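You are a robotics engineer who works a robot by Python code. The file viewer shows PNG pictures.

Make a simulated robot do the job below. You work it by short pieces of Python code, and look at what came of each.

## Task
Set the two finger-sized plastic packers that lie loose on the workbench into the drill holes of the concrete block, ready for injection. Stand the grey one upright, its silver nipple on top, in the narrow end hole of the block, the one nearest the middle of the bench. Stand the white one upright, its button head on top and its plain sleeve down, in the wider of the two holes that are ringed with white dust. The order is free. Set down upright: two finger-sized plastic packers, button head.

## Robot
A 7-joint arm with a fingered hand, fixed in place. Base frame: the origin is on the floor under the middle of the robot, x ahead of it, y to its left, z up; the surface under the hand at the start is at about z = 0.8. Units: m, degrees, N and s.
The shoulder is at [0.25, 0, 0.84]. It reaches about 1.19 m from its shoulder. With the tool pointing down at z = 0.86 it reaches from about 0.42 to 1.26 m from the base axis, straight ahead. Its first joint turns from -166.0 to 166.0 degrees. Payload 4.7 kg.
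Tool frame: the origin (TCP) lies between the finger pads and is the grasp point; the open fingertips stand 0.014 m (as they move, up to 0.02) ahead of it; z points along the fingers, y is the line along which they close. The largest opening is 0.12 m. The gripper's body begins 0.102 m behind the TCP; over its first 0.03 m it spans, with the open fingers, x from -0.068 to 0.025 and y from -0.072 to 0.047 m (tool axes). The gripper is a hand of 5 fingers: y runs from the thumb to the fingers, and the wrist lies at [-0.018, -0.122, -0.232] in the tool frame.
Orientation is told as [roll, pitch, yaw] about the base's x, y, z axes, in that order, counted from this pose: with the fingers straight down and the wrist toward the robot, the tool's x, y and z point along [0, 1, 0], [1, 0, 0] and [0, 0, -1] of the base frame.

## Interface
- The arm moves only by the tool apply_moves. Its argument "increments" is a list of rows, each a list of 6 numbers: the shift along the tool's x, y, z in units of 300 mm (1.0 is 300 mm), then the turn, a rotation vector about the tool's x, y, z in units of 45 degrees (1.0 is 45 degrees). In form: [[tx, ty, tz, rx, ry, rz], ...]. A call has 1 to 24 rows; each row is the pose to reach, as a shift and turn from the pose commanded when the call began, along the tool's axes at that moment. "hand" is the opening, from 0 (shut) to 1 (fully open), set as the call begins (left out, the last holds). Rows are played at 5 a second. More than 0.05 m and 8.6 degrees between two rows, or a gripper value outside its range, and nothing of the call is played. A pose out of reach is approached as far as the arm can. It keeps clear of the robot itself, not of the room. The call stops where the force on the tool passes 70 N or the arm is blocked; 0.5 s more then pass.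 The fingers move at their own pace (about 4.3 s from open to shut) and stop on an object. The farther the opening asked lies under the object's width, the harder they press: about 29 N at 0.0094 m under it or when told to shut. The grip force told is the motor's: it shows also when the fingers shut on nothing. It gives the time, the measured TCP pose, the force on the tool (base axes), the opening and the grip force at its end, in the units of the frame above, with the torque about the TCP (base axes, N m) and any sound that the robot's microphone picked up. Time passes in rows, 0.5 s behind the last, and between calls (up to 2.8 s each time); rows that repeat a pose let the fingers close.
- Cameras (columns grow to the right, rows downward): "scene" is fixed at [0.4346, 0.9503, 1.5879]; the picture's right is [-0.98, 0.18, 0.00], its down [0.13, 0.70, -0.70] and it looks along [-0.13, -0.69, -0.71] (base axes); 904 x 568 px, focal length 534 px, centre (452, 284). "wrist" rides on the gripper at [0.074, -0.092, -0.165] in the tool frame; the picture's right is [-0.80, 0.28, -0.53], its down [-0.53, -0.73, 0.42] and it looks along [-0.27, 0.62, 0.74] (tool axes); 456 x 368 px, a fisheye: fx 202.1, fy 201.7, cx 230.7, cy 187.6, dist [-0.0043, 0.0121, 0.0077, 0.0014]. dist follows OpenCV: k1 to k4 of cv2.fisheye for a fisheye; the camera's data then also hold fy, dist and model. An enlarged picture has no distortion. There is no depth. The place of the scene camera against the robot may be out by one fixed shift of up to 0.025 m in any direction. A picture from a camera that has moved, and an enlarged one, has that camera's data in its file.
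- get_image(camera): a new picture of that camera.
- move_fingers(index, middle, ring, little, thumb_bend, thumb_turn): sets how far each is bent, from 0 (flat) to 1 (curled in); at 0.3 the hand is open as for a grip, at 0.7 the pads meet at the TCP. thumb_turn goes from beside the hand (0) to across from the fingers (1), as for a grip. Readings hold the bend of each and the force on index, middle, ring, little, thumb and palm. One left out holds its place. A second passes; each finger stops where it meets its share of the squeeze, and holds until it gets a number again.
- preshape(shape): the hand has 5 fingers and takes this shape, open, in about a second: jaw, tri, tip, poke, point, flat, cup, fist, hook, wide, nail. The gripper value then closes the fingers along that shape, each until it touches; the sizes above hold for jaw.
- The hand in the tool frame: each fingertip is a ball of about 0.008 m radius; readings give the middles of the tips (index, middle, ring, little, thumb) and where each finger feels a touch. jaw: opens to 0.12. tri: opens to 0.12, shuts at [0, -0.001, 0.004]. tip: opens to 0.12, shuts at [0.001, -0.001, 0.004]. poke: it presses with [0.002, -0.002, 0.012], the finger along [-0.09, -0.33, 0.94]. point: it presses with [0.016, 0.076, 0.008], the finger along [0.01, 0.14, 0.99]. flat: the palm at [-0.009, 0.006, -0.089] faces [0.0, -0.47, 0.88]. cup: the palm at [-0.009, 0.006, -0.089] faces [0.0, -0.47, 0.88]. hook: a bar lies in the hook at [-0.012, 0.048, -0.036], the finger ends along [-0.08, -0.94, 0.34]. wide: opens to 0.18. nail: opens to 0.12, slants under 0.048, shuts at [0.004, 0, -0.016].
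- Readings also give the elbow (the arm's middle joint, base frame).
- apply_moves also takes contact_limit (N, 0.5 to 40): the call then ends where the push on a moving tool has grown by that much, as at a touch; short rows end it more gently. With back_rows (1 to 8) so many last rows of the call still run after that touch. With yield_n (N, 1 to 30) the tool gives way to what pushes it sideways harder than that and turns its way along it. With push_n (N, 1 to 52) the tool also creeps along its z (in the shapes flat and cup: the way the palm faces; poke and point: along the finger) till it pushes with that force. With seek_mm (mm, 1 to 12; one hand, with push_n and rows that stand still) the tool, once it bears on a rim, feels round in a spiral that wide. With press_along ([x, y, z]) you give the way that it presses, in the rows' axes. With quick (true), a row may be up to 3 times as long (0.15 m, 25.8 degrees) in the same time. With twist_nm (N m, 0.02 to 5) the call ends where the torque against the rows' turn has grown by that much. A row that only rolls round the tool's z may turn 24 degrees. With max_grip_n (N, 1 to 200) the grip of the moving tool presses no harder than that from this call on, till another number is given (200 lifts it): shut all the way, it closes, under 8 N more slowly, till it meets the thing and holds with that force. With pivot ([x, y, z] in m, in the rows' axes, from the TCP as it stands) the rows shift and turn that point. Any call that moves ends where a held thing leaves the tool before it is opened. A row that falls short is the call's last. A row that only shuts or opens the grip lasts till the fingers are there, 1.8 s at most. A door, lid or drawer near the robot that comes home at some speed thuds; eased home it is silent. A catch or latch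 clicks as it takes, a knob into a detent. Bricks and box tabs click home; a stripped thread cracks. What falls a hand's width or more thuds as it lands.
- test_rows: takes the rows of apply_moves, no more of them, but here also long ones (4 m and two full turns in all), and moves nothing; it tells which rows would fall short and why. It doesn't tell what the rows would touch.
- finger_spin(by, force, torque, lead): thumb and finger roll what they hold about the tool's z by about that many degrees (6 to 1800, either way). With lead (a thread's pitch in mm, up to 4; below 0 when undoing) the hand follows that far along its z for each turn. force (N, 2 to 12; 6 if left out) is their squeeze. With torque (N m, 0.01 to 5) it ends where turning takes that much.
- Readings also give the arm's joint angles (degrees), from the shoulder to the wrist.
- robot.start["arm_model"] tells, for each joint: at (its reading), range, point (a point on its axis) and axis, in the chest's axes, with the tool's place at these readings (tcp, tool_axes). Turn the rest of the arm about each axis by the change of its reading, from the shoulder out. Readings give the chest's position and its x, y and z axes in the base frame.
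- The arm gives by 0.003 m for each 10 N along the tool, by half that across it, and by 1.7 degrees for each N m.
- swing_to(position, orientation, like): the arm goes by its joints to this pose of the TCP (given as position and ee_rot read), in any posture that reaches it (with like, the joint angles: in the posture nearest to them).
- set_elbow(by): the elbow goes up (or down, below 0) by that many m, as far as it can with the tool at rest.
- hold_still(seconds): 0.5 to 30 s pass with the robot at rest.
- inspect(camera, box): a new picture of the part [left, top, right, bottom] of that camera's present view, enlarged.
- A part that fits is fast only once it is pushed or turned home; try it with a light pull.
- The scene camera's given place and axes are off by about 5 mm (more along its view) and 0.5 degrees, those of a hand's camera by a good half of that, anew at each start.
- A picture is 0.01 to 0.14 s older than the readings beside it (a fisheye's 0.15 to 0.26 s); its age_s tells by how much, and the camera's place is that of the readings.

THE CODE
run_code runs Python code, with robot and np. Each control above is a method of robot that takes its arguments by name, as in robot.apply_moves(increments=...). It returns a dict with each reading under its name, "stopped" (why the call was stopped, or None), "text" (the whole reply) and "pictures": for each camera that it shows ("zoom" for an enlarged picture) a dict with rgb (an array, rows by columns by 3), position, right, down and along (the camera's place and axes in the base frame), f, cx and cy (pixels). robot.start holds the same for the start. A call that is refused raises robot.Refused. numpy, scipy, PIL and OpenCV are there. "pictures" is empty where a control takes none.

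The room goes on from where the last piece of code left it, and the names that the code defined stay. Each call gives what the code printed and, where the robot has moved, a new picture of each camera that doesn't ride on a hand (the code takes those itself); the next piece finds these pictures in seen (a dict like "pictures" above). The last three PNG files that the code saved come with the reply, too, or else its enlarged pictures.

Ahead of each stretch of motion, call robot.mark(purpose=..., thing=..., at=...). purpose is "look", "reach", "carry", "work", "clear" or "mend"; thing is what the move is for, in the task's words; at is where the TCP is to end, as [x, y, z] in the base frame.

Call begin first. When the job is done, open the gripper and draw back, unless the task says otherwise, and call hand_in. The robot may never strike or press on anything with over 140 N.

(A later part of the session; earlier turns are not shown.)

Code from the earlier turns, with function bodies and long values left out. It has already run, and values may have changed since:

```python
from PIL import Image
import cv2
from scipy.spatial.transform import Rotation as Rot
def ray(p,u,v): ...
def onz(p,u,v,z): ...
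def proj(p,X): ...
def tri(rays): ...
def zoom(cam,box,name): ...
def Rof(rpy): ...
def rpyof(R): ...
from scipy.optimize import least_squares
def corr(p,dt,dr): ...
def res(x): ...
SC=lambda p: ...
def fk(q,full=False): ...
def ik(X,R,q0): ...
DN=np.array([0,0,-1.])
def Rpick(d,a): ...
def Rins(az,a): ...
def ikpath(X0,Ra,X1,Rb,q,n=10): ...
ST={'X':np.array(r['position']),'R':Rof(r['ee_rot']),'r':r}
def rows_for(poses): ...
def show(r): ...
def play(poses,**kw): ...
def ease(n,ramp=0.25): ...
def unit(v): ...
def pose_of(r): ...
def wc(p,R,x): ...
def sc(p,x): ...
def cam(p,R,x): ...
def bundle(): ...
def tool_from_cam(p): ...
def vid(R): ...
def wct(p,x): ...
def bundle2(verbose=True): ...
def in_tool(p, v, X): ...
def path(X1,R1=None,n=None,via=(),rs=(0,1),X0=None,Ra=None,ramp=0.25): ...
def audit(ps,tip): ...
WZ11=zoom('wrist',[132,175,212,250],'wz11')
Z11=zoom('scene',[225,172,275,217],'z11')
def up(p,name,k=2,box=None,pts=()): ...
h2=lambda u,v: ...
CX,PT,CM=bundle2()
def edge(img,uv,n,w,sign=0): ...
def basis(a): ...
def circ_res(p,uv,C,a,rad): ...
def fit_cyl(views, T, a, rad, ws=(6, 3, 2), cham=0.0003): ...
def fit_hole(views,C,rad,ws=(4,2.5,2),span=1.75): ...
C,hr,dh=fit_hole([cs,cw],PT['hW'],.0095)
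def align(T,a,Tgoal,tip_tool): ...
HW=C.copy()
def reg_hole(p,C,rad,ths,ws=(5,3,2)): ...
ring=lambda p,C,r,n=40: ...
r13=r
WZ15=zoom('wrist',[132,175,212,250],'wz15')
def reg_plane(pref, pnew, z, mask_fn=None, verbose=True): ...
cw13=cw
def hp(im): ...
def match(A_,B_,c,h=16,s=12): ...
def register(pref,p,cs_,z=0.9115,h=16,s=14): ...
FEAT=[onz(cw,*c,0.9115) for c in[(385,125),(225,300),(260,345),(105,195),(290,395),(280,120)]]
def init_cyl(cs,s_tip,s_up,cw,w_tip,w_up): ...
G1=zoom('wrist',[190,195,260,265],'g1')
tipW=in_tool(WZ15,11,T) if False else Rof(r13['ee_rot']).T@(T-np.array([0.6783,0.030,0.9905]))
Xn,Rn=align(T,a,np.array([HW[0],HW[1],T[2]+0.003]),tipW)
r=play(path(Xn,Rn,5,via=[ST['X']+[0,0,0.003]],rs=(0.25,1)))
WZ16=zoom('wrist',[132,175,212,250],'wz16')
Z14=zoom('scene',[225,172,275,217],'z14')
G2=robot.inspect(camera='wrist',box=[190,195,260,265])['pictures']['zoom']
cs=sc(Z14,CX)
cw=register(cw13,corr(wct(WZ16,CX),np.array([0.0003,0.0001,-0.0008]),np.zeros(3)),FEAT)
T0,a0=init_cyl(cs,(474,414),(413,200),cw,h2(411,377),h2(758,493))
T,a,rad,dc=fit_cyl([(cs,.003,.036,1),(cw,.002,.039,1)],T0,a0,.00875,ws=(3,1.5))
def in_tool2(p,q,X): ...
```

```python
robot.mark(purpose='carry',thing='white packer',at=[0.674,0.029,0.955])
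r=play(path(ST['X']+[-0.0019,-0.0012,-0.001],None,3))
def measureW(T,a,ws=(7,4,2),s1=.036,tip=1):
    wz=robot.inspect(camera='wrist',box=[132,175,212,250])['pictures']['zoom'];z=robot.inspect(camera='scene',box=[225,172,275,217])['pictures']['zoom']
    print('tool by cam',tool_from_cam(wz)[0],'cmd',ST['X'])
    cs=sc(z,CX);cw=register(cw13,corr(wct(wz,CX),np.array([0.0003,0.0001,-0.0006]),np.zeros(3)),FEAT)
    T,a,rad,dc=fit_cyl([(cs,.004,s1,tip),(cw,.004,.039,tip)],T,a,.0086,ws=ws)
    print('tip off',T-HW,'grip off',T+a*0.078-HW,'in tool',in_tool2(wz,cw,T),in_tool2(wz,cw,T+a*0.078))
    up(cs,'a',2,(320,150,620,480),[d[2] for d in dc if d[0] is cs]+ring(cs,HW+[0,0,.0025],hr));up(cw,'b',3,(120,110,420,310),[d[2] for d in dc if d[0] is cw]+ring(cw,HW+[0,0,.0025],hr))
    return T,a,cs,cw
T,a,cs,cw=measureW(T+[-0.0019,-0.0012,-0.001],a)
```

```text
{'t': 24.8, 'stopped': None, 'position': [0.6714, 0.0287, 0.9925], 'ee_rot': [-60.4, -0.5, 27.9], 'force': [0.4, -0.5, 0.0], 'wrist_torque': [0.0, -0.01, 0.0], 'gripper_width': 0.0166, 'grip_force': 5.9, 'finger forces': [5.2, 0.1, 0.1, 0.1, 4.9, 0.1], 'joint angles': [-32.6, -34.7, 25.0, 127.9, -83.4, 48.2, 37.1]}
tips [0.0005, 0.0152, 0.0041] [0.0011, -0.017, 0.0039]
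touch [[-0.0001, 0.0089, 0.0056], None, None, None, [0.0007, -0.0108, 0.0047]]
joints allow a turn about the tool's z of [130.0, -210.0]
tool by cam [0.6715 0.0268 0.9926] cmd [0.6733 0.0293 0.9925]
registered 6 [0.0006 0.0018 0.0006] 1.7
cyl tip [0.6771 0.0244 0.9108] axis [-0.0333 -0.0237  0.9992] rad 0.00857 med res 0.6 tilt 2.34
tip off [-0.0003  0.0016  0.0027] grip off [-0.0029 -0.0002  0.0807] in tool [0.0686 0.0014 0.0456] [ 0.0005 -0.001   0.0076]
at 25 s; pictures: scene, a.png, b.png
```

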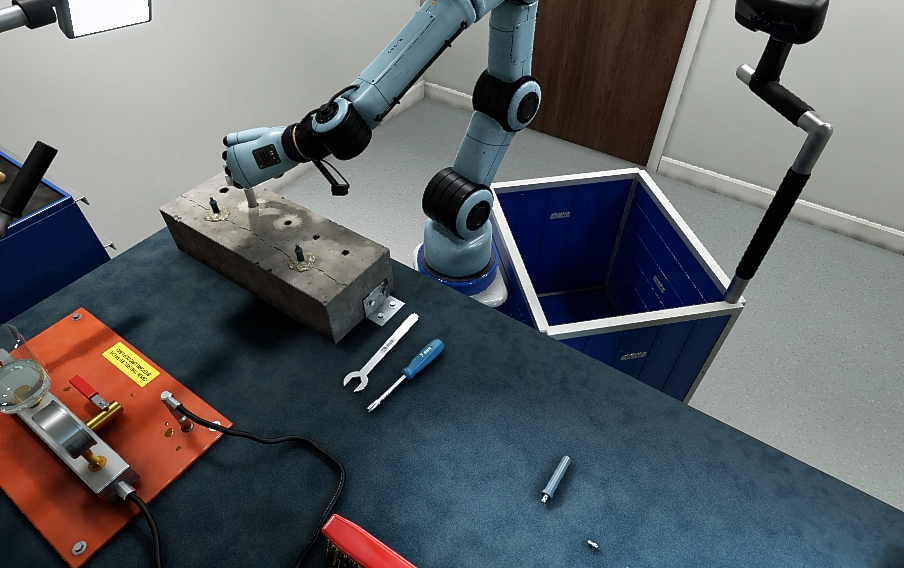

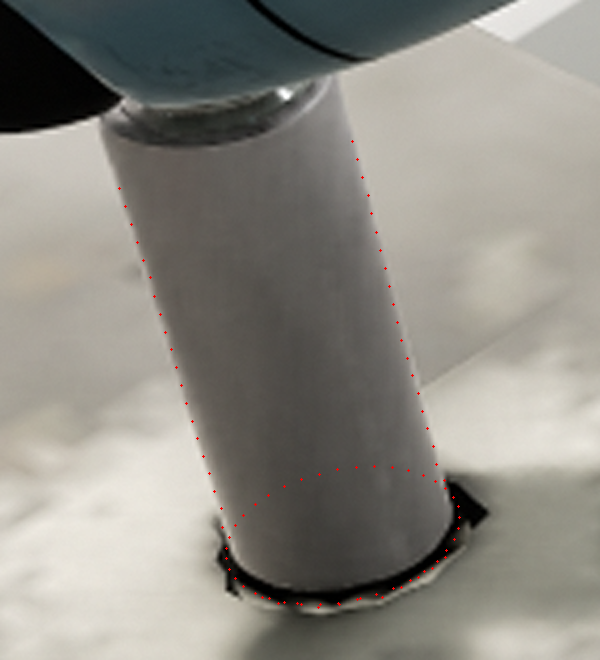

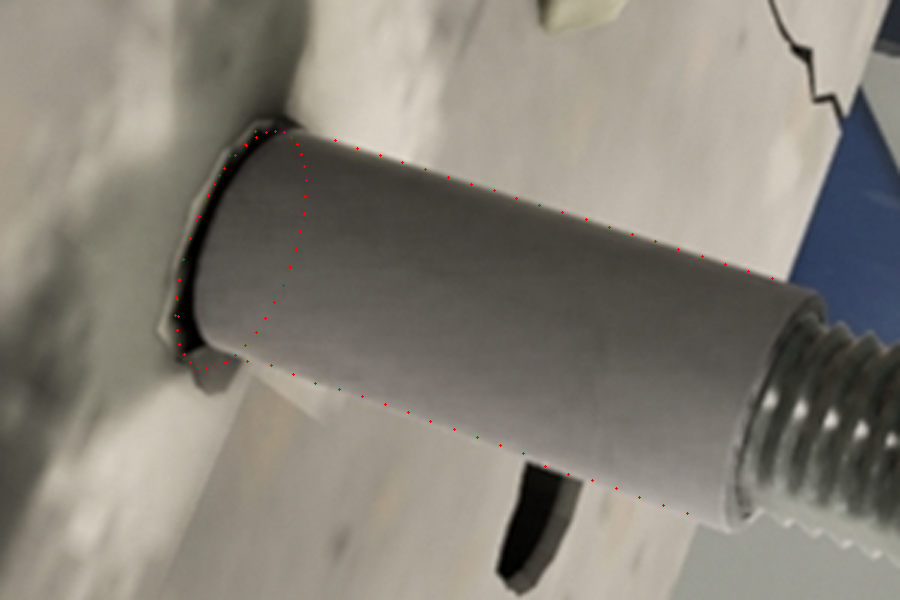

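```python
Xa=ST['X']+[0.0003,-0.0010,0];Ra_=ST['R']
r=play([(Xa-[0,0,d],Ra_) for d in(0.0,0.0005,0.0012,0.002,0.003,0.004,0.0055,0.007,0.009)],contact_limit=2.0)
WZ17=zoom('wrist',[132,175,212,250],'wz17');Z15=zoom('scene',[225,172,275,217],'z15');up(WZ17,'wz17')
```

```text
{'t': 26.7, 'stopped': "stopped in row 7: the force on the tool changed by as much as was asked; the commanded pose now lies on the row's line, as far along as the tool got", 'position': [0.6705, 0.0275, 0.9912], 'ee_rot': [-60.4, -0.5, 27.9], 'force': [0.8, 0.3, 1.6], 'wrist_torque': [-0.03, 0.0, -0.01], 'gripper_width': 0.0157, 'grip_force': 7.8, 'finger forces': [6.1, 0.1, 0.0, 0.0, 5.7, 0.0], 'joint angles': [-32.4, -34.8, 25.1, 128.0, -83.5, 48.1, 37.2]}
tips [0.0005, 0.0152, 0.0041] [-0.0004, -0.0168, 0.0027]
touch [[-0.0004, 0.0087, 0.0057], None, None, None, [-0.0008, -0.0113, 0.0065]]
joints allow a turn about the tool's z of [130.0, -210.0]
stopped in row 7 the force on the tool changed by as much as was asked; the commanded pose now lies on the row's line, as far along as the tool got
at 27 s; pictures: scene, z15.png, wz17.png
```

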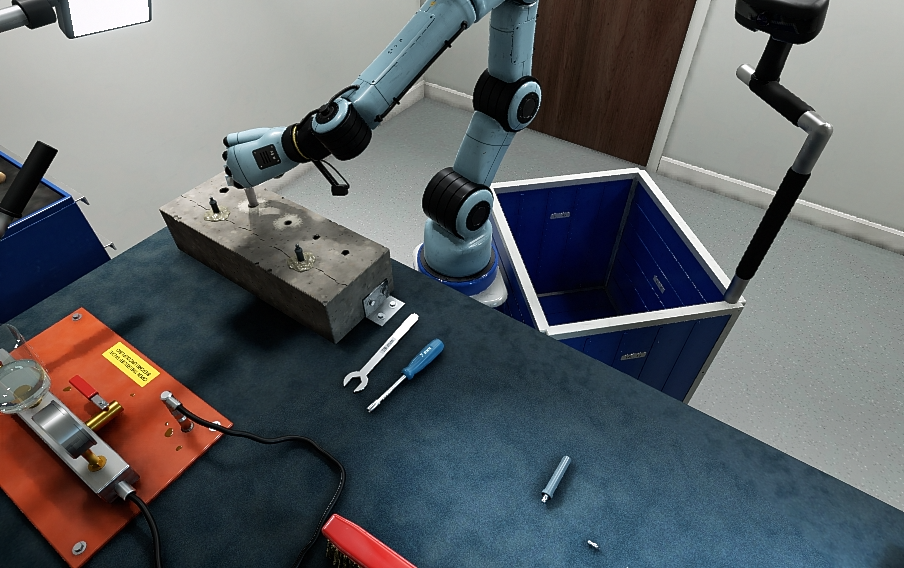

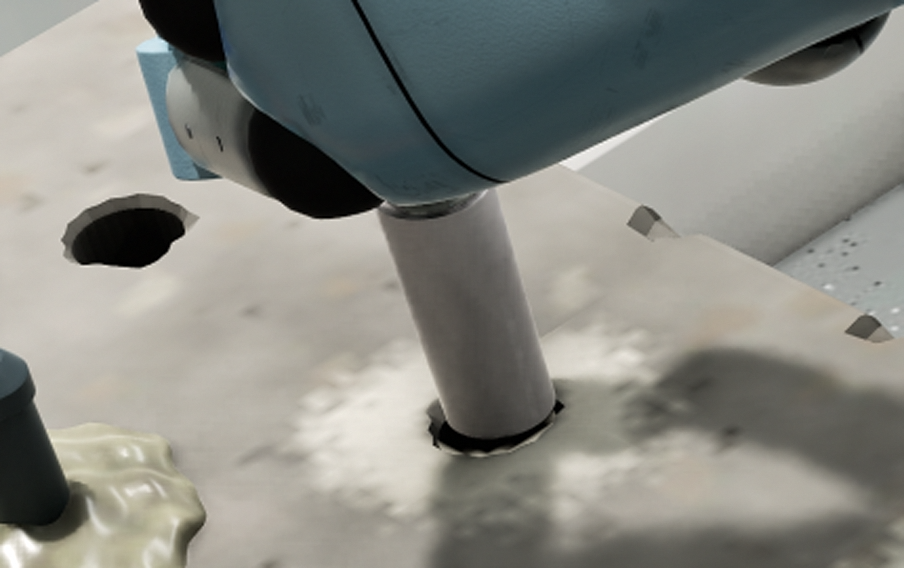

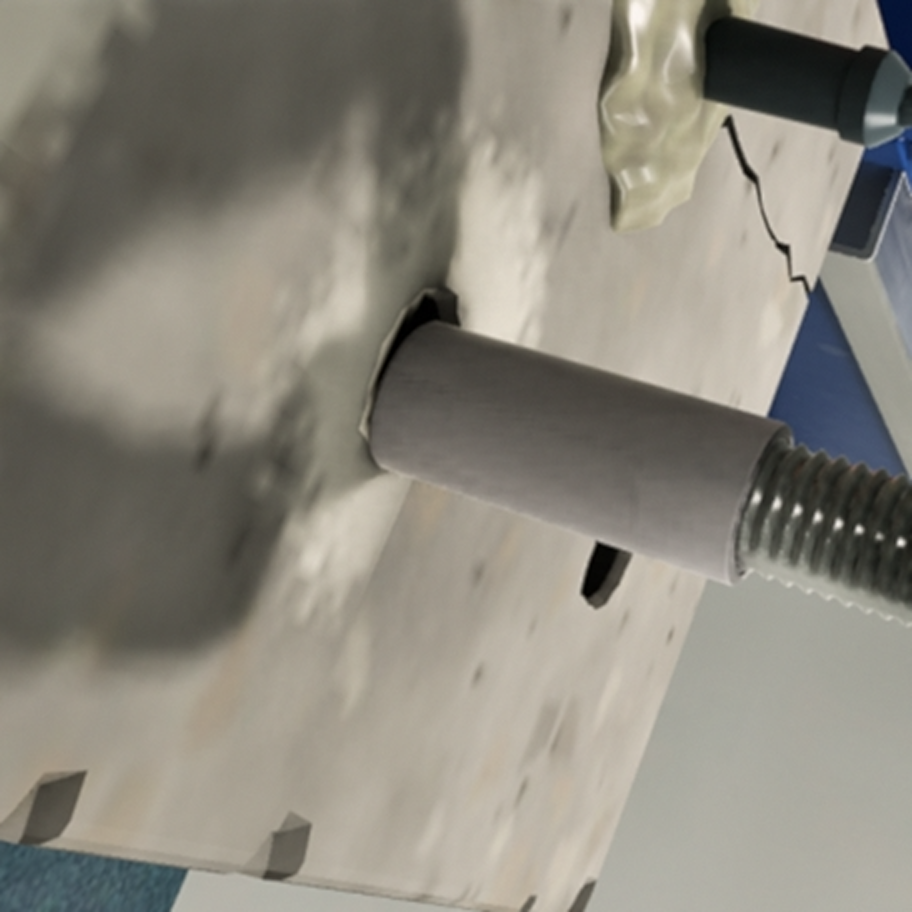

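```python
r15=r
cs=sc(Z15,CX);cw=register(cw13,corr(wct(WZ17,CX),np.array([0.0003,0.0001,-0.0006]),np.zeros(3)),FEAT)
T0,a0=init_cyl(cs,(501,409),(438,200),cw,h2(410,395),h2(760,503))
T,a,rad,dc=fit_cyl([(cs,.003,.036,1),(cw,.002,.039,1)],T0,a0,.00875,ws=(3,1.5))
print(T-HW,'grip',T+a*0.078-HW,in_tool2(WZ17,cw,T+a*.078))
s11,w11=CM(Z11,'s'),CM(WZ11,11)
for sp in(1.0,1.2,1.35,1.5): fit_hole([s11,w11],HW,.0092,span=sp)
def rect(p,z,c,half=0.02,n=400):
    xs=np.linspace(-half,half,n);gx,gy=np.meshgrid(xs,-xs)
    d=np.stack([gx+c[0],gy+c[1],np.full_like(gx,z)],-1)-p['position'];zz=d@p['along']
    return cv2.remap(p['rgb'],(p['cx']+p['f']*(d@p['right'])/zz).astype(np.float32),(p['cy']+p['f']*(d@p['down'])/zz).astype(np.float32),cv2.INTER_CUBIC)
rows=[]
for z in(0.908,0.9115):
    ims=[(255*(rect(p,z,HW)/255.)**0.7).astype(np.uint8) for p in(s11,w11)];ims.append(np.stack([ims[0][...,1],ims[1][...,1],ims[1][...,1]],-1).copy())
    for im in ims[:2]: cv2.circle(im,(200,200),91,(255,0,0),1)
    rows.append(np.hstack(ims))
Image.fromarray(np.vstack(rows)).save('rect.png')
G3=zoom('wrist',[190,195,260,265],'g3')
```

```text
registered 6 [ 0.0008  0.0004 -0.0004] 2.14
(array([0.6759, 0.0211, 0.9108]), [np.float64(0.0001393129969324501), np.float64(0.00013931299693233649)]) [-0.0222 -0.0061  0.9997]
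cyl tip [0.676  0.0211 0.911 ] axis [-0.0176 -0.0041  0.9998] rad 0.00858 med res 0.38 tilt 1.04
[-0.0015 -0.0017  0.003 ] grip [-0.0028 -0.002   0.081 ] [-0.0011 -0.0004  0.008 ]
hole [0.6773 0.0229 0.908 ] 0.00926 0.25
hole [0.6773 0.0229 0.9081] 0.00912 0.26
hole [0.6773 0.0229 0.9082] 0.00902 0.29
hole [0.6773 0.0229 0.9082] 0.00896 0.45
at 27 s; pictures: rect.png, g3.png
```

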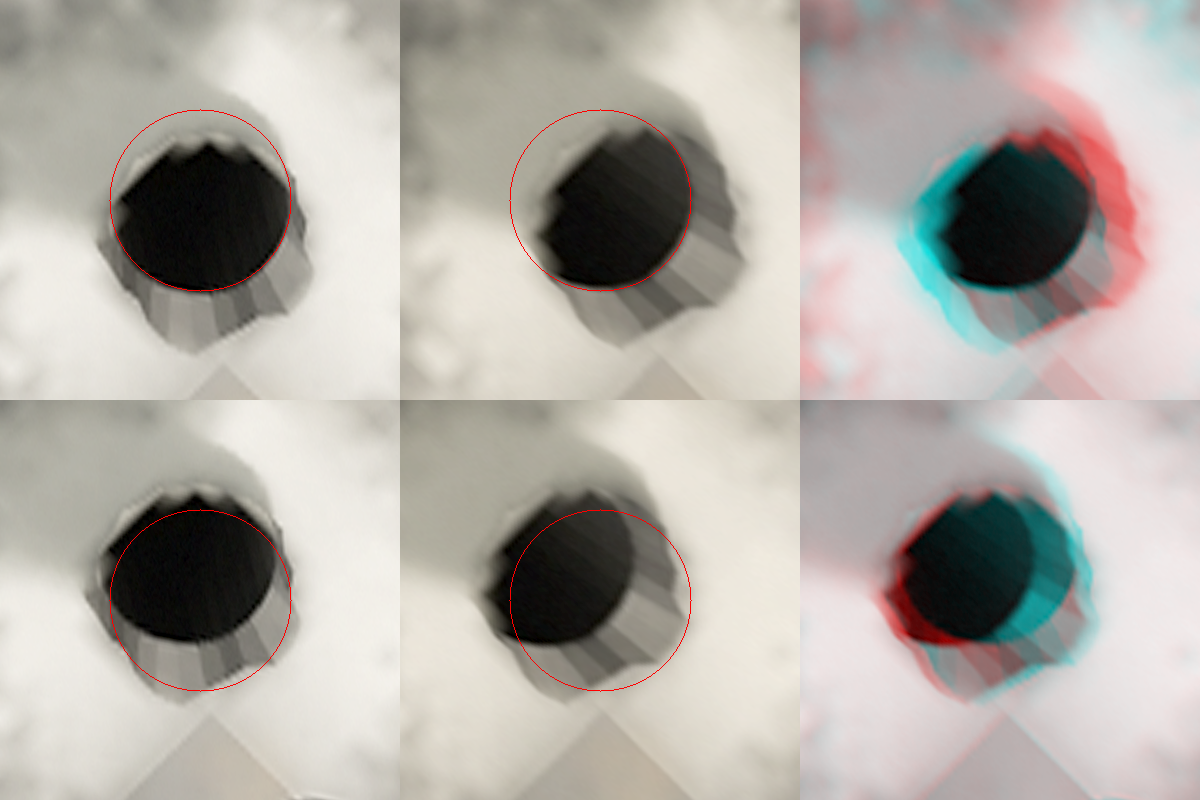

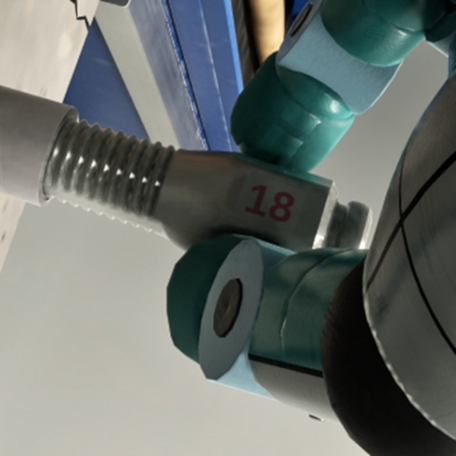

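```python
robot.mark(purpose='work',thing='white packer',at=[0.676,0.030,0.955])
HW=np.array([0.6773,0.0228,0.908])
tipW=ST['R'].T@(T-ST['X']);print(tipW)
u_=unit([0.64,0.77,0]);axr=np.cross([0,0,1.],u_)
Tc=ST['X']+ST['R']@tipW;ps=[]
for i in range(1,13):
    Rn=Rot.from_rotvec(axr*np.radians(6)*min(1,i/7)).as_matrix()@ST['R']
    ps.append((Tc+u_*0.0032*max(0,(i-3)/9)-Rn@tipW,Rn))
r=play(ps,push_n=1.5,press_along=(ST['R'].T@DN).tolist());print(r['text'])
WZ18=zoom('wrist',[132,175,212,250],'wz18');Z16=zoom('scene',[225,172,275,217],'z16');up(WZ18,'wz18')
```

```text
[0.0656 0.0011 0.0467]
{'t': 29.7, 'stopped': None, 'position': [0.6792, 0.0367, 0.9874], 'ee_rot': [-62.6, 5.2, 27.9], 'force': [0.3, 0.5, 1.7], 'wrist_torque': [-0.03, 0.02, 0.03], 'gripper_width': 0.0163, 'grip_force': 8.9, 'finger forces': [7.0, 0.0, 0.0, 0.0, 6.9, 0.0], 'joint angles': [-33.9, -30.8, 24.2, 125.9, -80.5, 50.9, 31.5]}
tips [0.0005, 0.0152, 0.0041] [-0.0004, -0.0168, 0.0027]
touch [[-0.0003, 0.0092, 0.006], None, None, None, [-0.0011, -0.0111, 0.0044]]
joints allow a turn about the tool's z of [130.0, -210.0]
t: 29.7
position: [0.6792, 0.0367, 0.9874]
ee_rot: [-62.6, 5.2, 27.9]
force: [0.3, 0.5, 1.7]
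wrist_torque: [-0.03, 0.02, 0.03]
gripper_width: 0.0163
grip_force: 8.9
shape: tip
bend: [0.65, 1.0, 1.0, 1.0, 0.64, 1.0]
finger forces: [7.0, 0.0, 0.0, 0.0, 6.9, 0.0]
fingertips: [[0.0005, 0.0152, 0.0041], [-0.0107, -0.003, -0.0693], [-0.0301, -0.0046, -0.078], [-0.0437, -0.0062, -0.0838], [-0.0004, -0.0168, 0.0027]]
touch: [[-0.0003, 0.0092, 0.006], -, -, -, [-0.0011, -0.0111, 0.0044]]
joint angles: [-33.9, -30.8, 24.2, 125.9, -80.5, 50.9, 31.5]
elbow: [0.1588, -0.0604, 1.2949]
joints allow a turn about the tool's z of: [130.0, -210.0]
chest position: [0.2493, 0.0002, 0.8401]
chest axes: [[1.0, 0.0, 0.0], [0.0, 1.0, 0.0], [0.0, 0.0, 1.0]]
at 30 s; pictures: scene, z16.png, wz18.png
```

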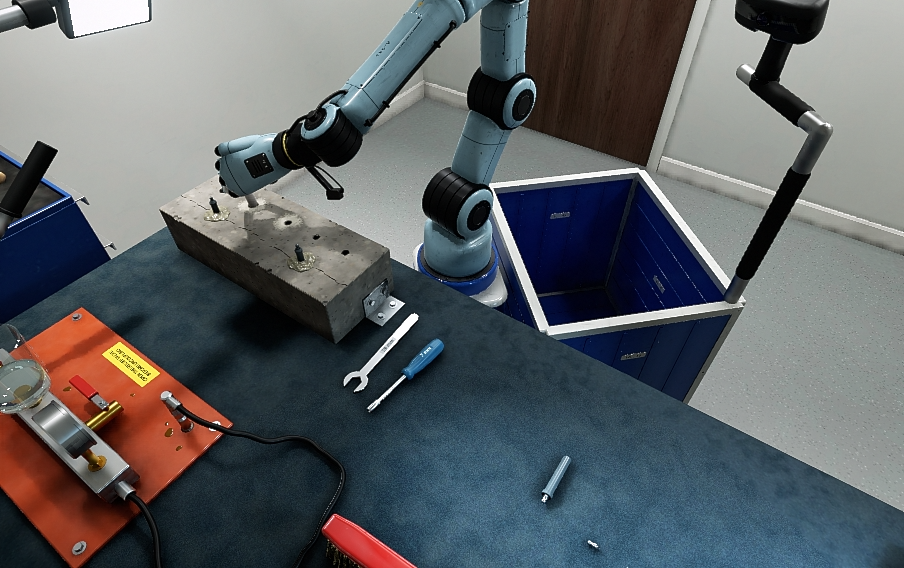

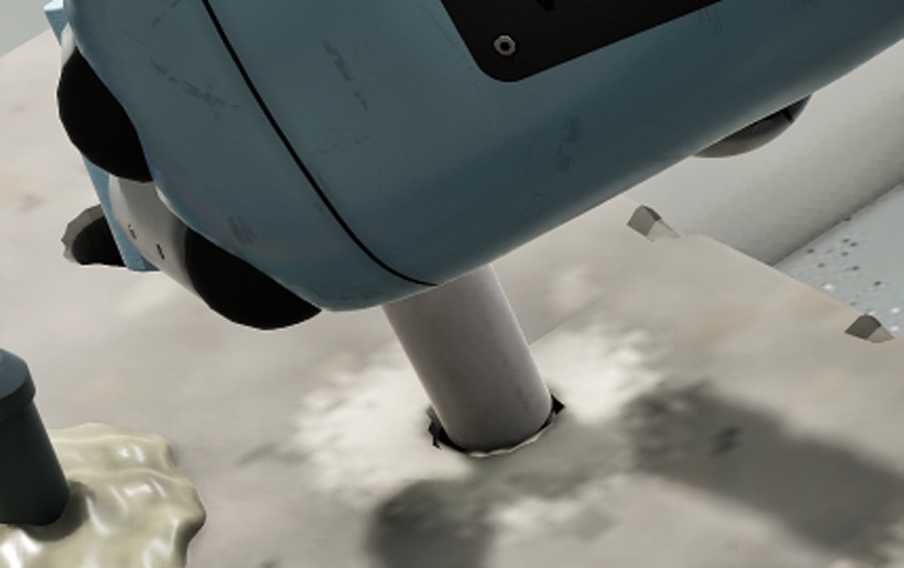

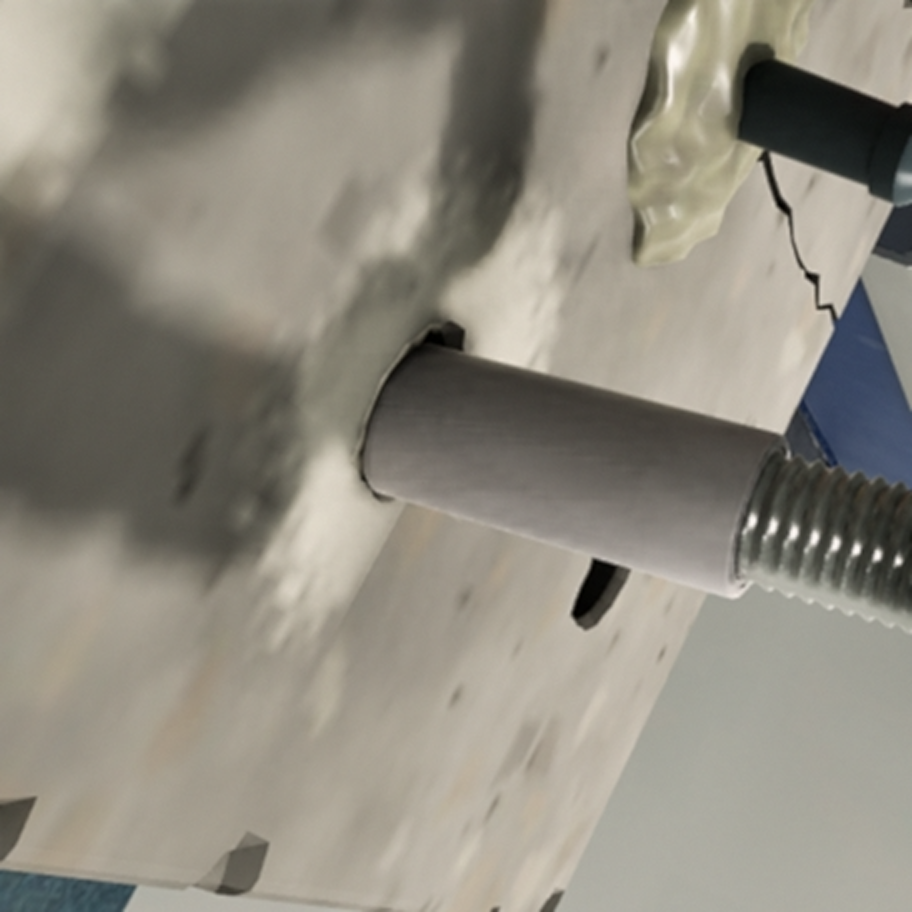

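```python
cs=sc(Z16,CX);cw=register(cw13,corr(wct(WZ18,CX),np.array([0.0003,0.0001,-0.0006]),np.zeros(3)),FEAT)
T0,a0=init_cyl(cs,(500,423),(439,284),cw,h2(400,417),h2(759,517))
T,a,rad,dc=fit_cyl([(cs,.006,.026,0),(cw,.005,.039,1)],T0,a0,.00875,ws=(3,1.5))
print(T-HW,'grip',T+a*0.078-HW,in_tool2(WZ18,cw,T+a*.078))
def sleeve_top(cw,uv,T,a): return tri([ray(cw,*uv),(T,a)])[0]
print('sleeve top',sleeve_top(cw,h2(759,517),T,a), 'tip by top',sleeve_top(cw,h2(759,517),T,a)-a*0.0418-HW)
up(cs,'a',2,(320,150,620,480),[d[2] for d in dc if d[0] is cs]+ring(cs,HW+[0,0,.003],hr));up(cw,'b',3,(120,110,420,310),[d[2] for d in dc if d[0] is cw]+ring(cw,HW+[0,0,.003],hr))
```

```text
registered 6 [-0.0001 -0.0002 -0.0002] 1.82
(array([0.6766, 0.0216, 0.909 ]), [np.float64(0.0005619202642069539), np.float64(0.0005619202642068565)]) [0.0449 0.1056 0.9934]
cyl tip [0.6766 0.0211 0.9091] axis [0.0645 0.1046 0.9924] rad 0.00874 med res 0.36 tilt 7.06
[-0.0007 -0.0017  0.0011] grip [0.0043 0.0064 0.0785] [-0.0003 -0.0006  0.0083]
sleeve top [0.6793 0.0254 0.9517] tip by top [-0.0007 -0.0017  0.0022]
at 30 s; pictures: a.png, b.png
```

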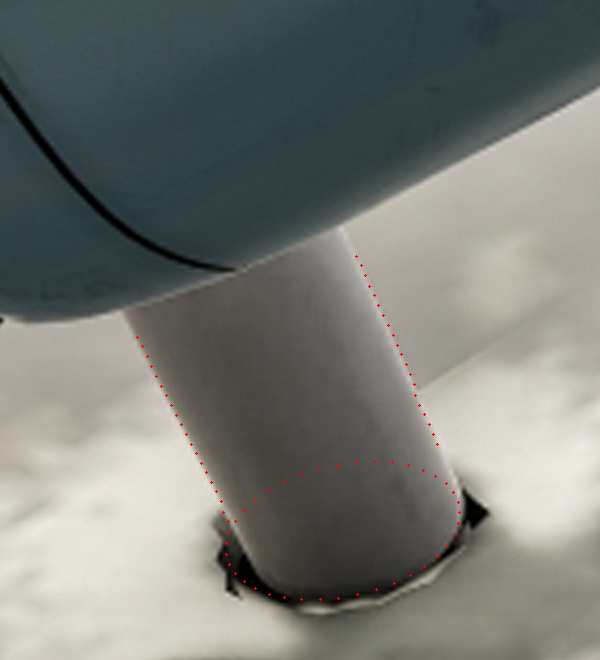

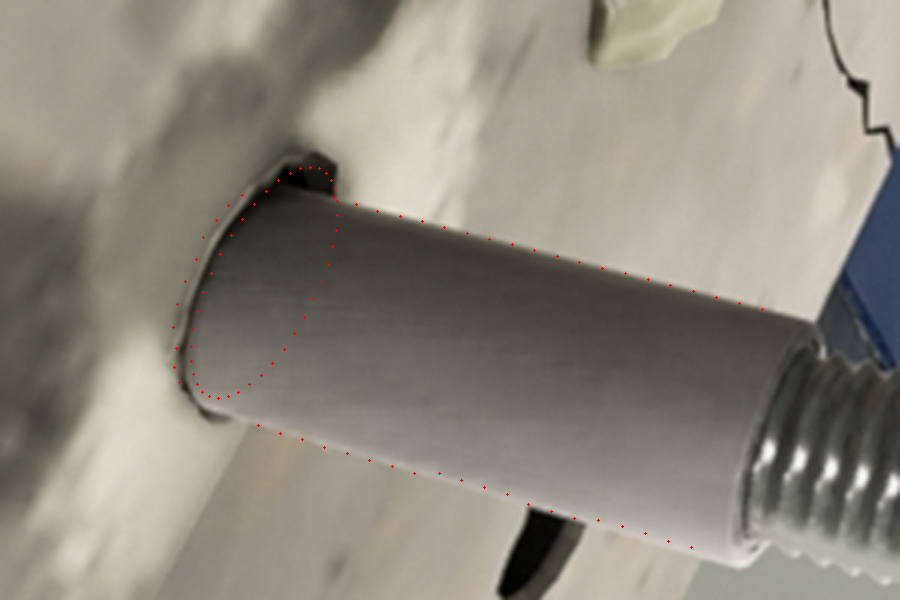

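```python
u_=unit([0.45,0.89,0]);axr=np.cross([0,0,1.],u_)
gp=np.array([0,-0.0007,0.008]);Gc=ST['X']+ST['R']@gp;ps=[]
for t in ease(5):
    Rn=Rot.from_rotvec(-axr*np.radians(3.0)*t).as_matrix()@ST['R'];ps.append((Gc+[0,0,0.0006*t]-Rn@gp,Rn))
r=play(ps)
WZ19=zoom('wrist',[132,175,212,250],'wz19');Z17=zoom('scene',[225,172,275,217],'z17');up(WZ19,'wz19')
```

```text
{'t': 31.1, 'stopped': None, 'position': [0.6784, 0.0369, 0.9899], 'ee_rot': [-61.0, 2.8, 28.0], 'force': [-0.8, -1.1, 0.2], 'wrist_torque': [-0.05, 0.02, -0.06], 'gripper_width': 0.0156, 'grip_force': 6.7, 'finger forces': [4.8, 0.0, 0.1, 0.0, 4.9, 0.1], 'joint angles': [-33.4, -32.1, 24.4, 126.2, -81.0, 49.4, 33.7]}
tips [0.0005, 0.0152, 0.0041] [0.0012, -0.0167, 0.0032]
touch [[-0.0004, 0.0094, 0.0048], None, None, None, [-0.0002, -0.0112, 0.0069]]
joints allow a turn about the tool's z of [130.0, -210.0]
at 31 s; pictures: scene, z17.png, wz19.png
```

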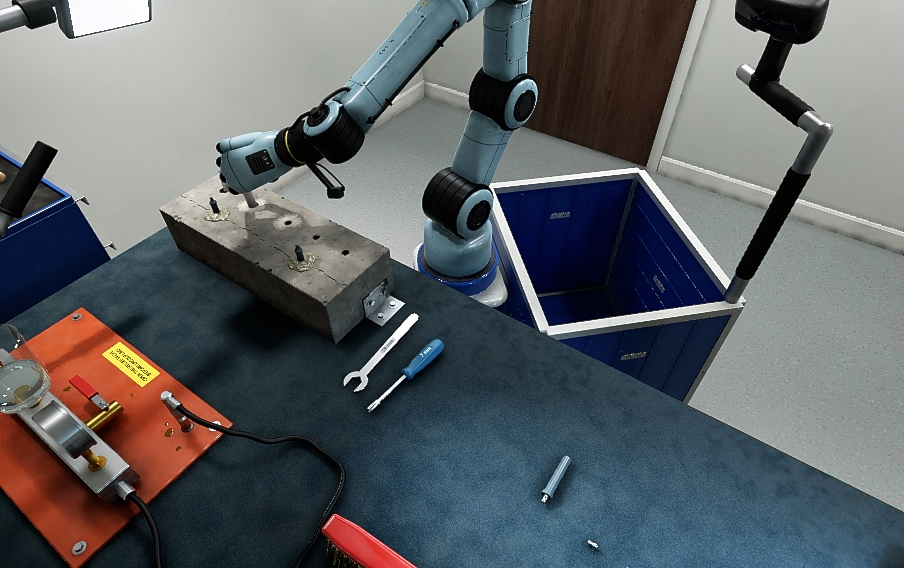

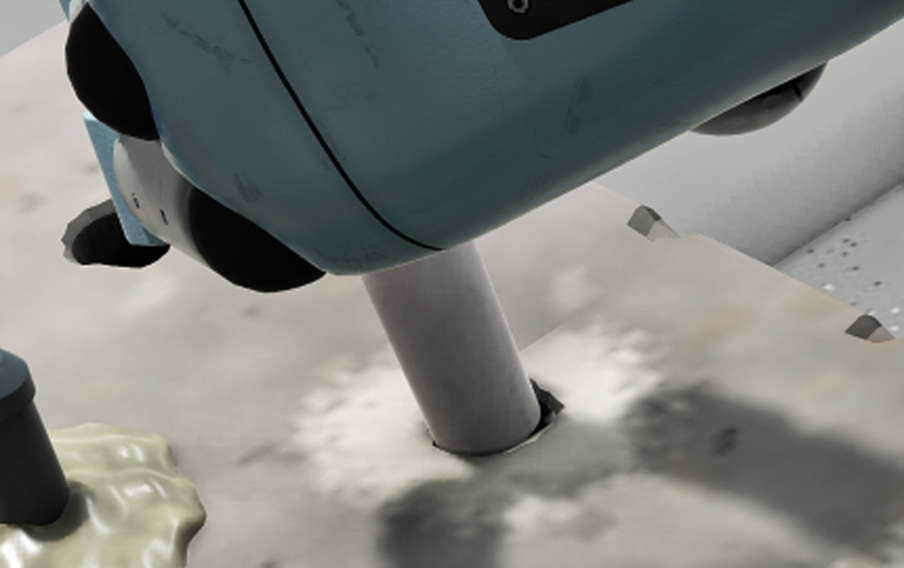

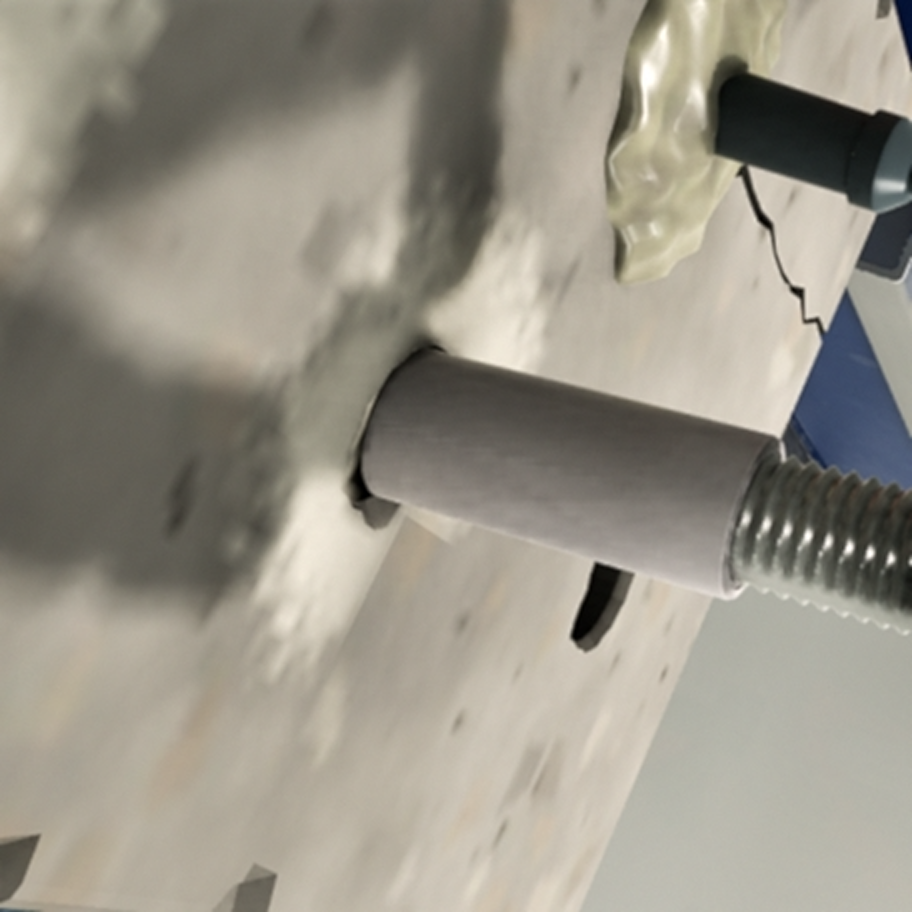

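```python
cs=sc(Z17,CX);cw=register(cw13,corr(wct(WZ19,CX),np.array([0.0003,0.0001,-0.0006]),np.zeros(3)),FEAT)
T0,a0=init_cyl(cs,(487,425),(418,258),cw,h2(402,422),h2(753,517))
T,a,rad,dc=fit_cyl([(cs,.004,.03,1),(cw,.004,.039,1)],T0,a0,.00875,ws=(3,1.5))
print(T-HW,'grip',T+a*0.078-HW,in_tool2(WZ19,cw,T+a*.078))
print('tip by top',sleeve_top(cw,h2(753,517),T,a)-a*0.0418-HW)
up(cs,'a',3,(370,270,620,480),[d[2] for d in dc if d[0] is cs]+ring(cs,HW+[0,0,.003],hr));up(cw,'b',3,(120,120,420,320),[d[2] for d in dc if d[0] is cw]+ring(cw,HW+[0,0,.003],hr))
```

```text
registered 6 [-0.0003  0.0007 -0.0001] 0.99
(array([0.6782, 0.0236, 0.9098]), [np.float64(0.00016240915038352548), np.float64(0.00016240915038346262)]) [0.0397 0.0612 0.9973]
cyl tip [0.6782 0.0235 0.9099] axis [0.0505 0.0629 0.9967] rad 0.00857 med res 0.29 tilt 4.63
[0.0009 0.0007 0.0019] grip [0.0048 0.0057 0.0797] [-0.0012  0.0001  0.0095]
tip by top [0.0008 0.0006 0.0019]
at 31 s; pictures: a.png, b.png
```

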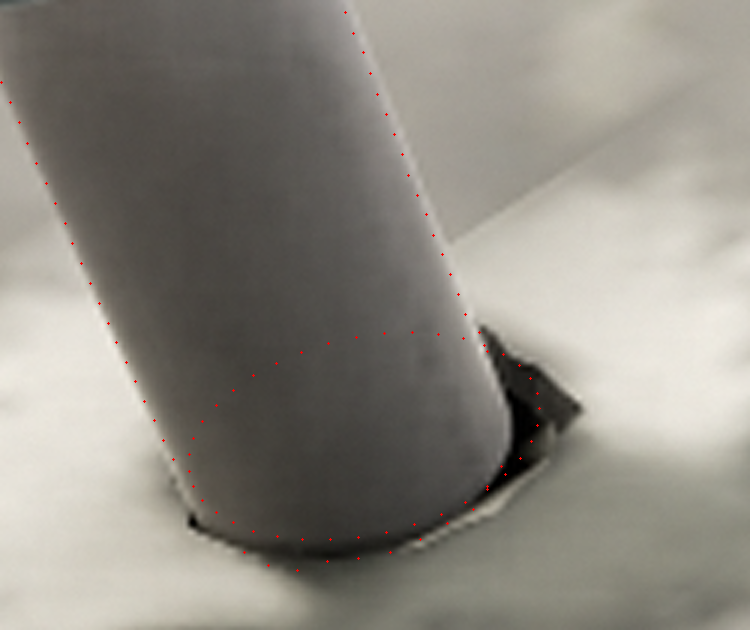

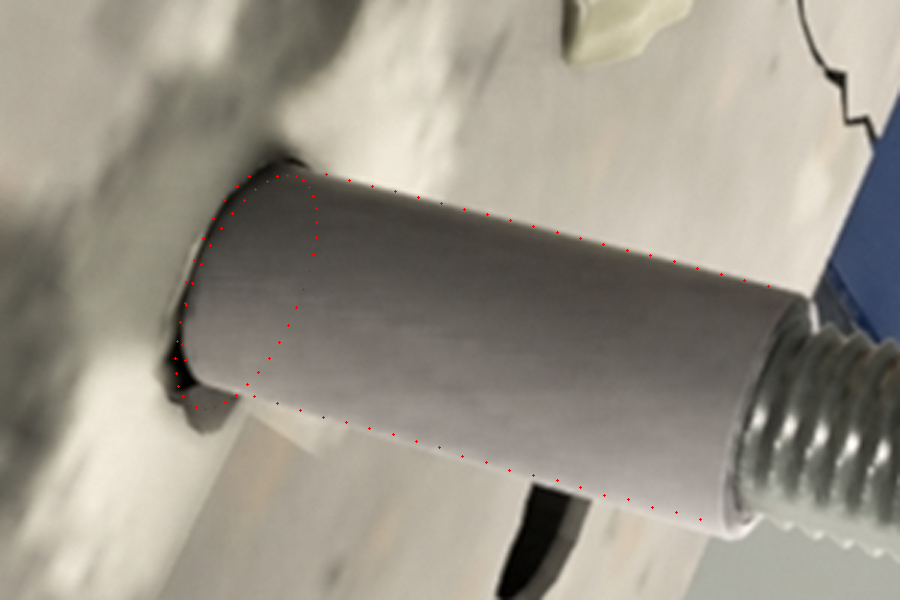

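```python
tipW=in_tool2(WZ19,cw,T);print(tipW)
axr=unit(np.cross(a,[0,0,1.]));ang=np.radians(4.4)
Tc=ST['X']+ST['R']@tipW;ps=[]
for d,f in zip((0.001,0.002,0.0032,0.0045,0.006,0.0075,0.009,0.011,0.013,0.015),(0.03,0.1,0.22,0.38,0.55,0.72,0.87,0.96,1,1)):
    Rn=Rot.from_rotvec(axr*ang*f).as_matrix()@ST['R'];ps.append((Tc+[-0.0007*f,-0.0006*f,-d]-Rn@tipW,Rn))
r=play(ps,contact_limit=3.0)
WZ20=zoom('wrist',[132,175,242,275],'wz20');Z18=zoom('scene',[225,172,275,217],'z18');up(WZ20,'wz20')
```

```text
[ 0.0659 -0.0018  0.0492]
{'t': 33.5, 'stopped': None, 'position': [0.6749, 0.0301, 0.9761], 'ee_rot': [-59.2, -1.3, 28.3], 'force': [1.1, -0.2, 1.4], 'wrist_torque': [0.01, 0.05, 0.01], 'gripper_width': 0.0156, 'grip_force': 6.7, 'finger forces': [5.1, 0.1, 0.0, 0.1, 4.9, 0.0], 'joint angles': [-31.8, -35.0, 26.9, 128.1, -85.2, 46.5, 40.7]}
tips [0.0005, 0.0152, 0.0041] [0.0012, -0.0167, 0.0032]
touch [[0.0004, 0.0088, 0.0054], None, None, None, [-0.0003, -0.011, 0.0069]]
joints allow a turn about the tool's z of [130.0, -210.0]
at 34 s; pictures: scene, z18.png, wz20.png
```

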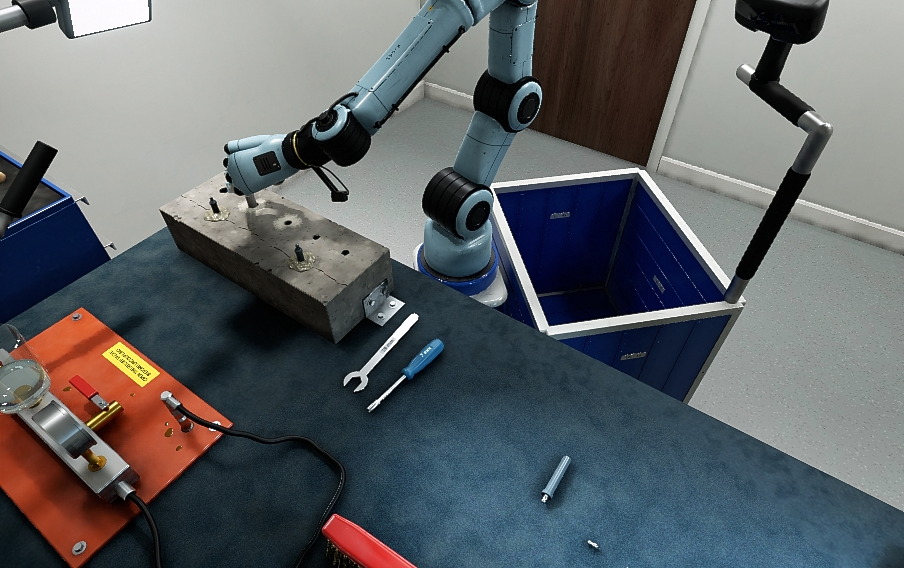

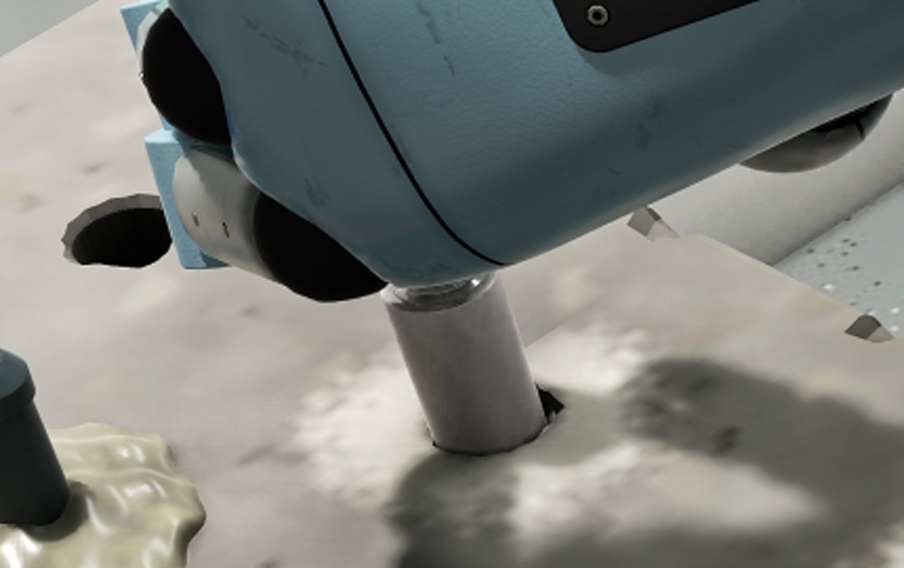

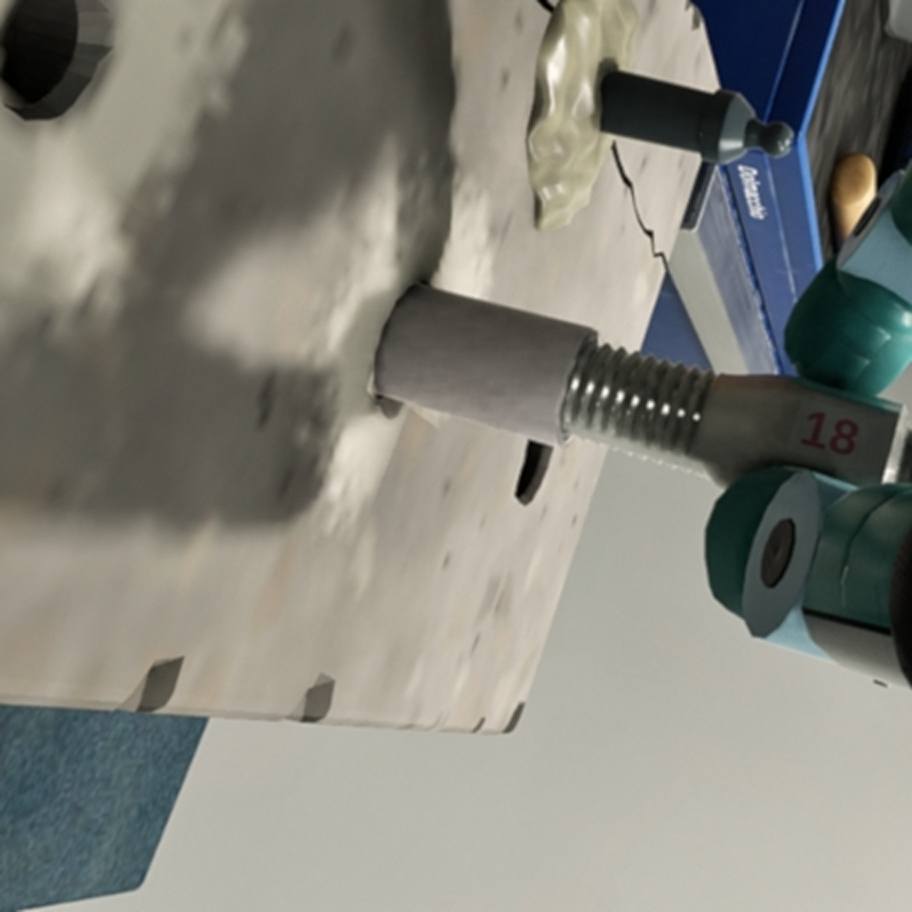

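```python
Xa=ST['X'].copy();Ra_=ST['R']
r=play([(Xa-[0,0,d],Ra_) for d in np.arange(0.003,0.0421,0.003)],contact_limit=4.0)
WZ21=zoom('wrist',[142,175,262,285],'wz21');Z19=zoom('scene',[215,165,295,230],'z19');up(WZ21,'wz21')
```

```text
{'t': 35.9, 'stopped': "stopped in row 10: the force on the tool changed by as much as was asked; the commanded pose now lies on the row's line, as far along as the tool got", 'position': [0.6733, 0.0321, 0.9534], 'ee_rot': [-58.9, -1.2, 28.2], 'force': [-0.8, 2.2, -3.1], 'wrist_torque': [0.01, 0.05, 0.03], 'gripper_width': 0.0165, 'grip_force': 15.2, 'finger forces': [10.5, 0.1, 0.0, 0.0, 9.4, 0.0], 'joint angles': [-32.1, -35.2, 29.5, 128.8, -87.9, 46.5, 45.0]}
tips [0.0006, 0.0118, 0.003] [0.0006, -0.0151, 0.0034]
touch [[0.0006, 0.0074, 0.0065], None, None, None, [-0.0003, -0.0097, 0.0049]]
joints allow a turn about the tool's z of [130.0, -220.0]
stopped in row 10 the force on the tool changed by as much as was asked; the commanded pose now lies on the row's line, as far along as the tool got
at 36 s; pictures: scene, z19.png, wz21.png
```

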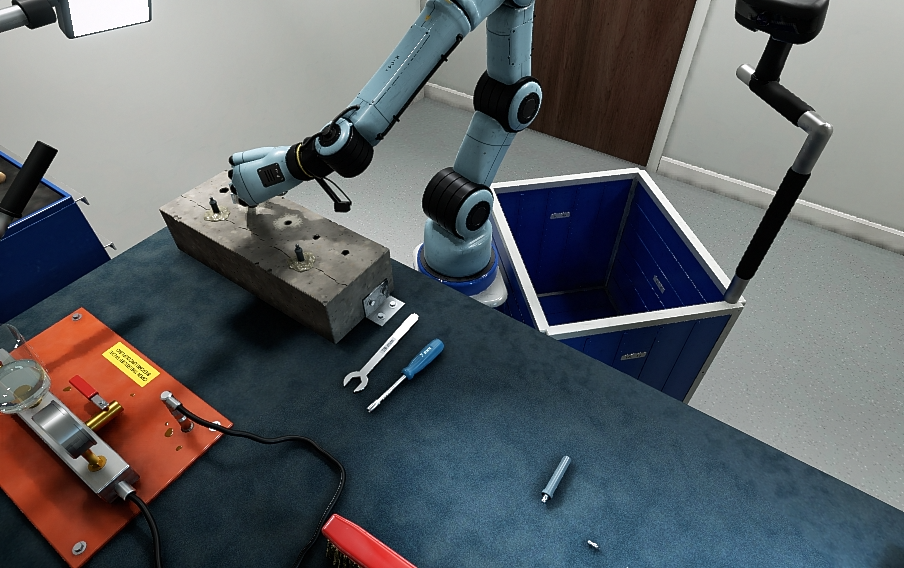

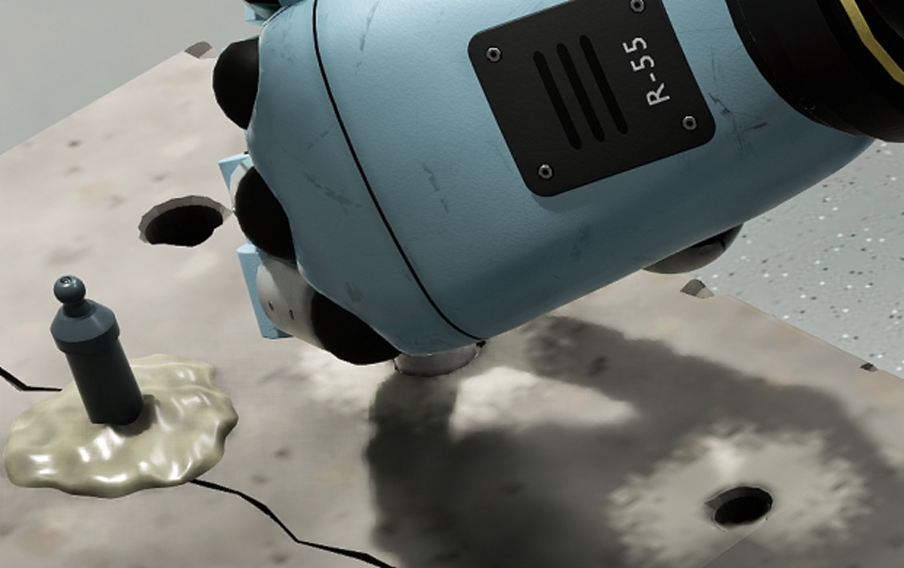

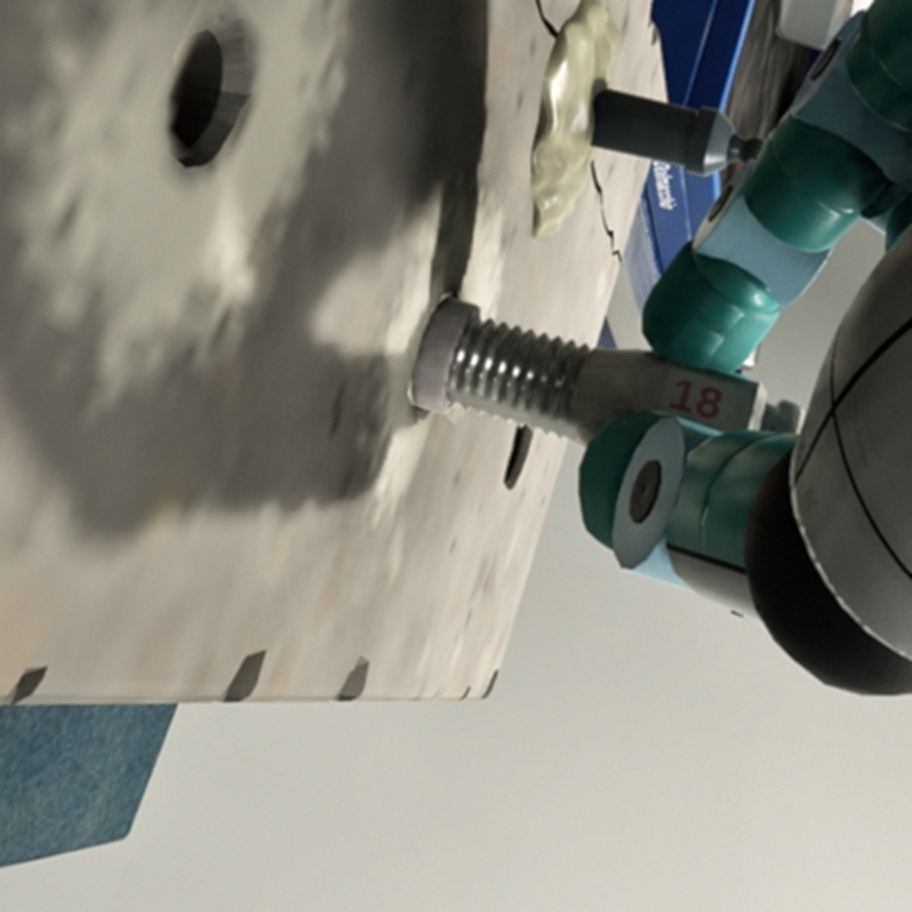

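```python
robot.mark(purpose='clear',thing='white packer',at=ST['X'].tolist())
r=play([(ST['X'],ST['R'])],hand=0.28)
WZ22=zoom('wrist',[142,175,262,285],'wz22');Z20=zoom('scene',[215,165,295,230],'z20');up(WZ22,'wz22')
```

```text
{'t': 38.1, 'stopped': None, 'position': [0.6734, 0.032, 0.9533], 'ee_rot': [-59.0, -1.3, 28.2], 'force': [-0.1, 0.0, 0.0], 'wrist_torque': [-0.01, 0.0, 0.0], 'gripper_width': 0.0318, 'grip_force': 0.1, 'finger forces': [0.0, 0.0, 0.0, 0.0, 0.0, 0.1], 'joint angles': [-32.2, -35.2, 29.6, 128.8, -88.1, 46.6, 45.2]}
tips [-0.0003, 0.0249, 0.0052] [-0.0003, -0.026, 0.0034]
mean force [-0.56, 0.82, -0.21]
joints allow a turn about the tool's z of [130.0, -220.0]
at 38 s; pictures: scene, z20.png, wz22.png
```

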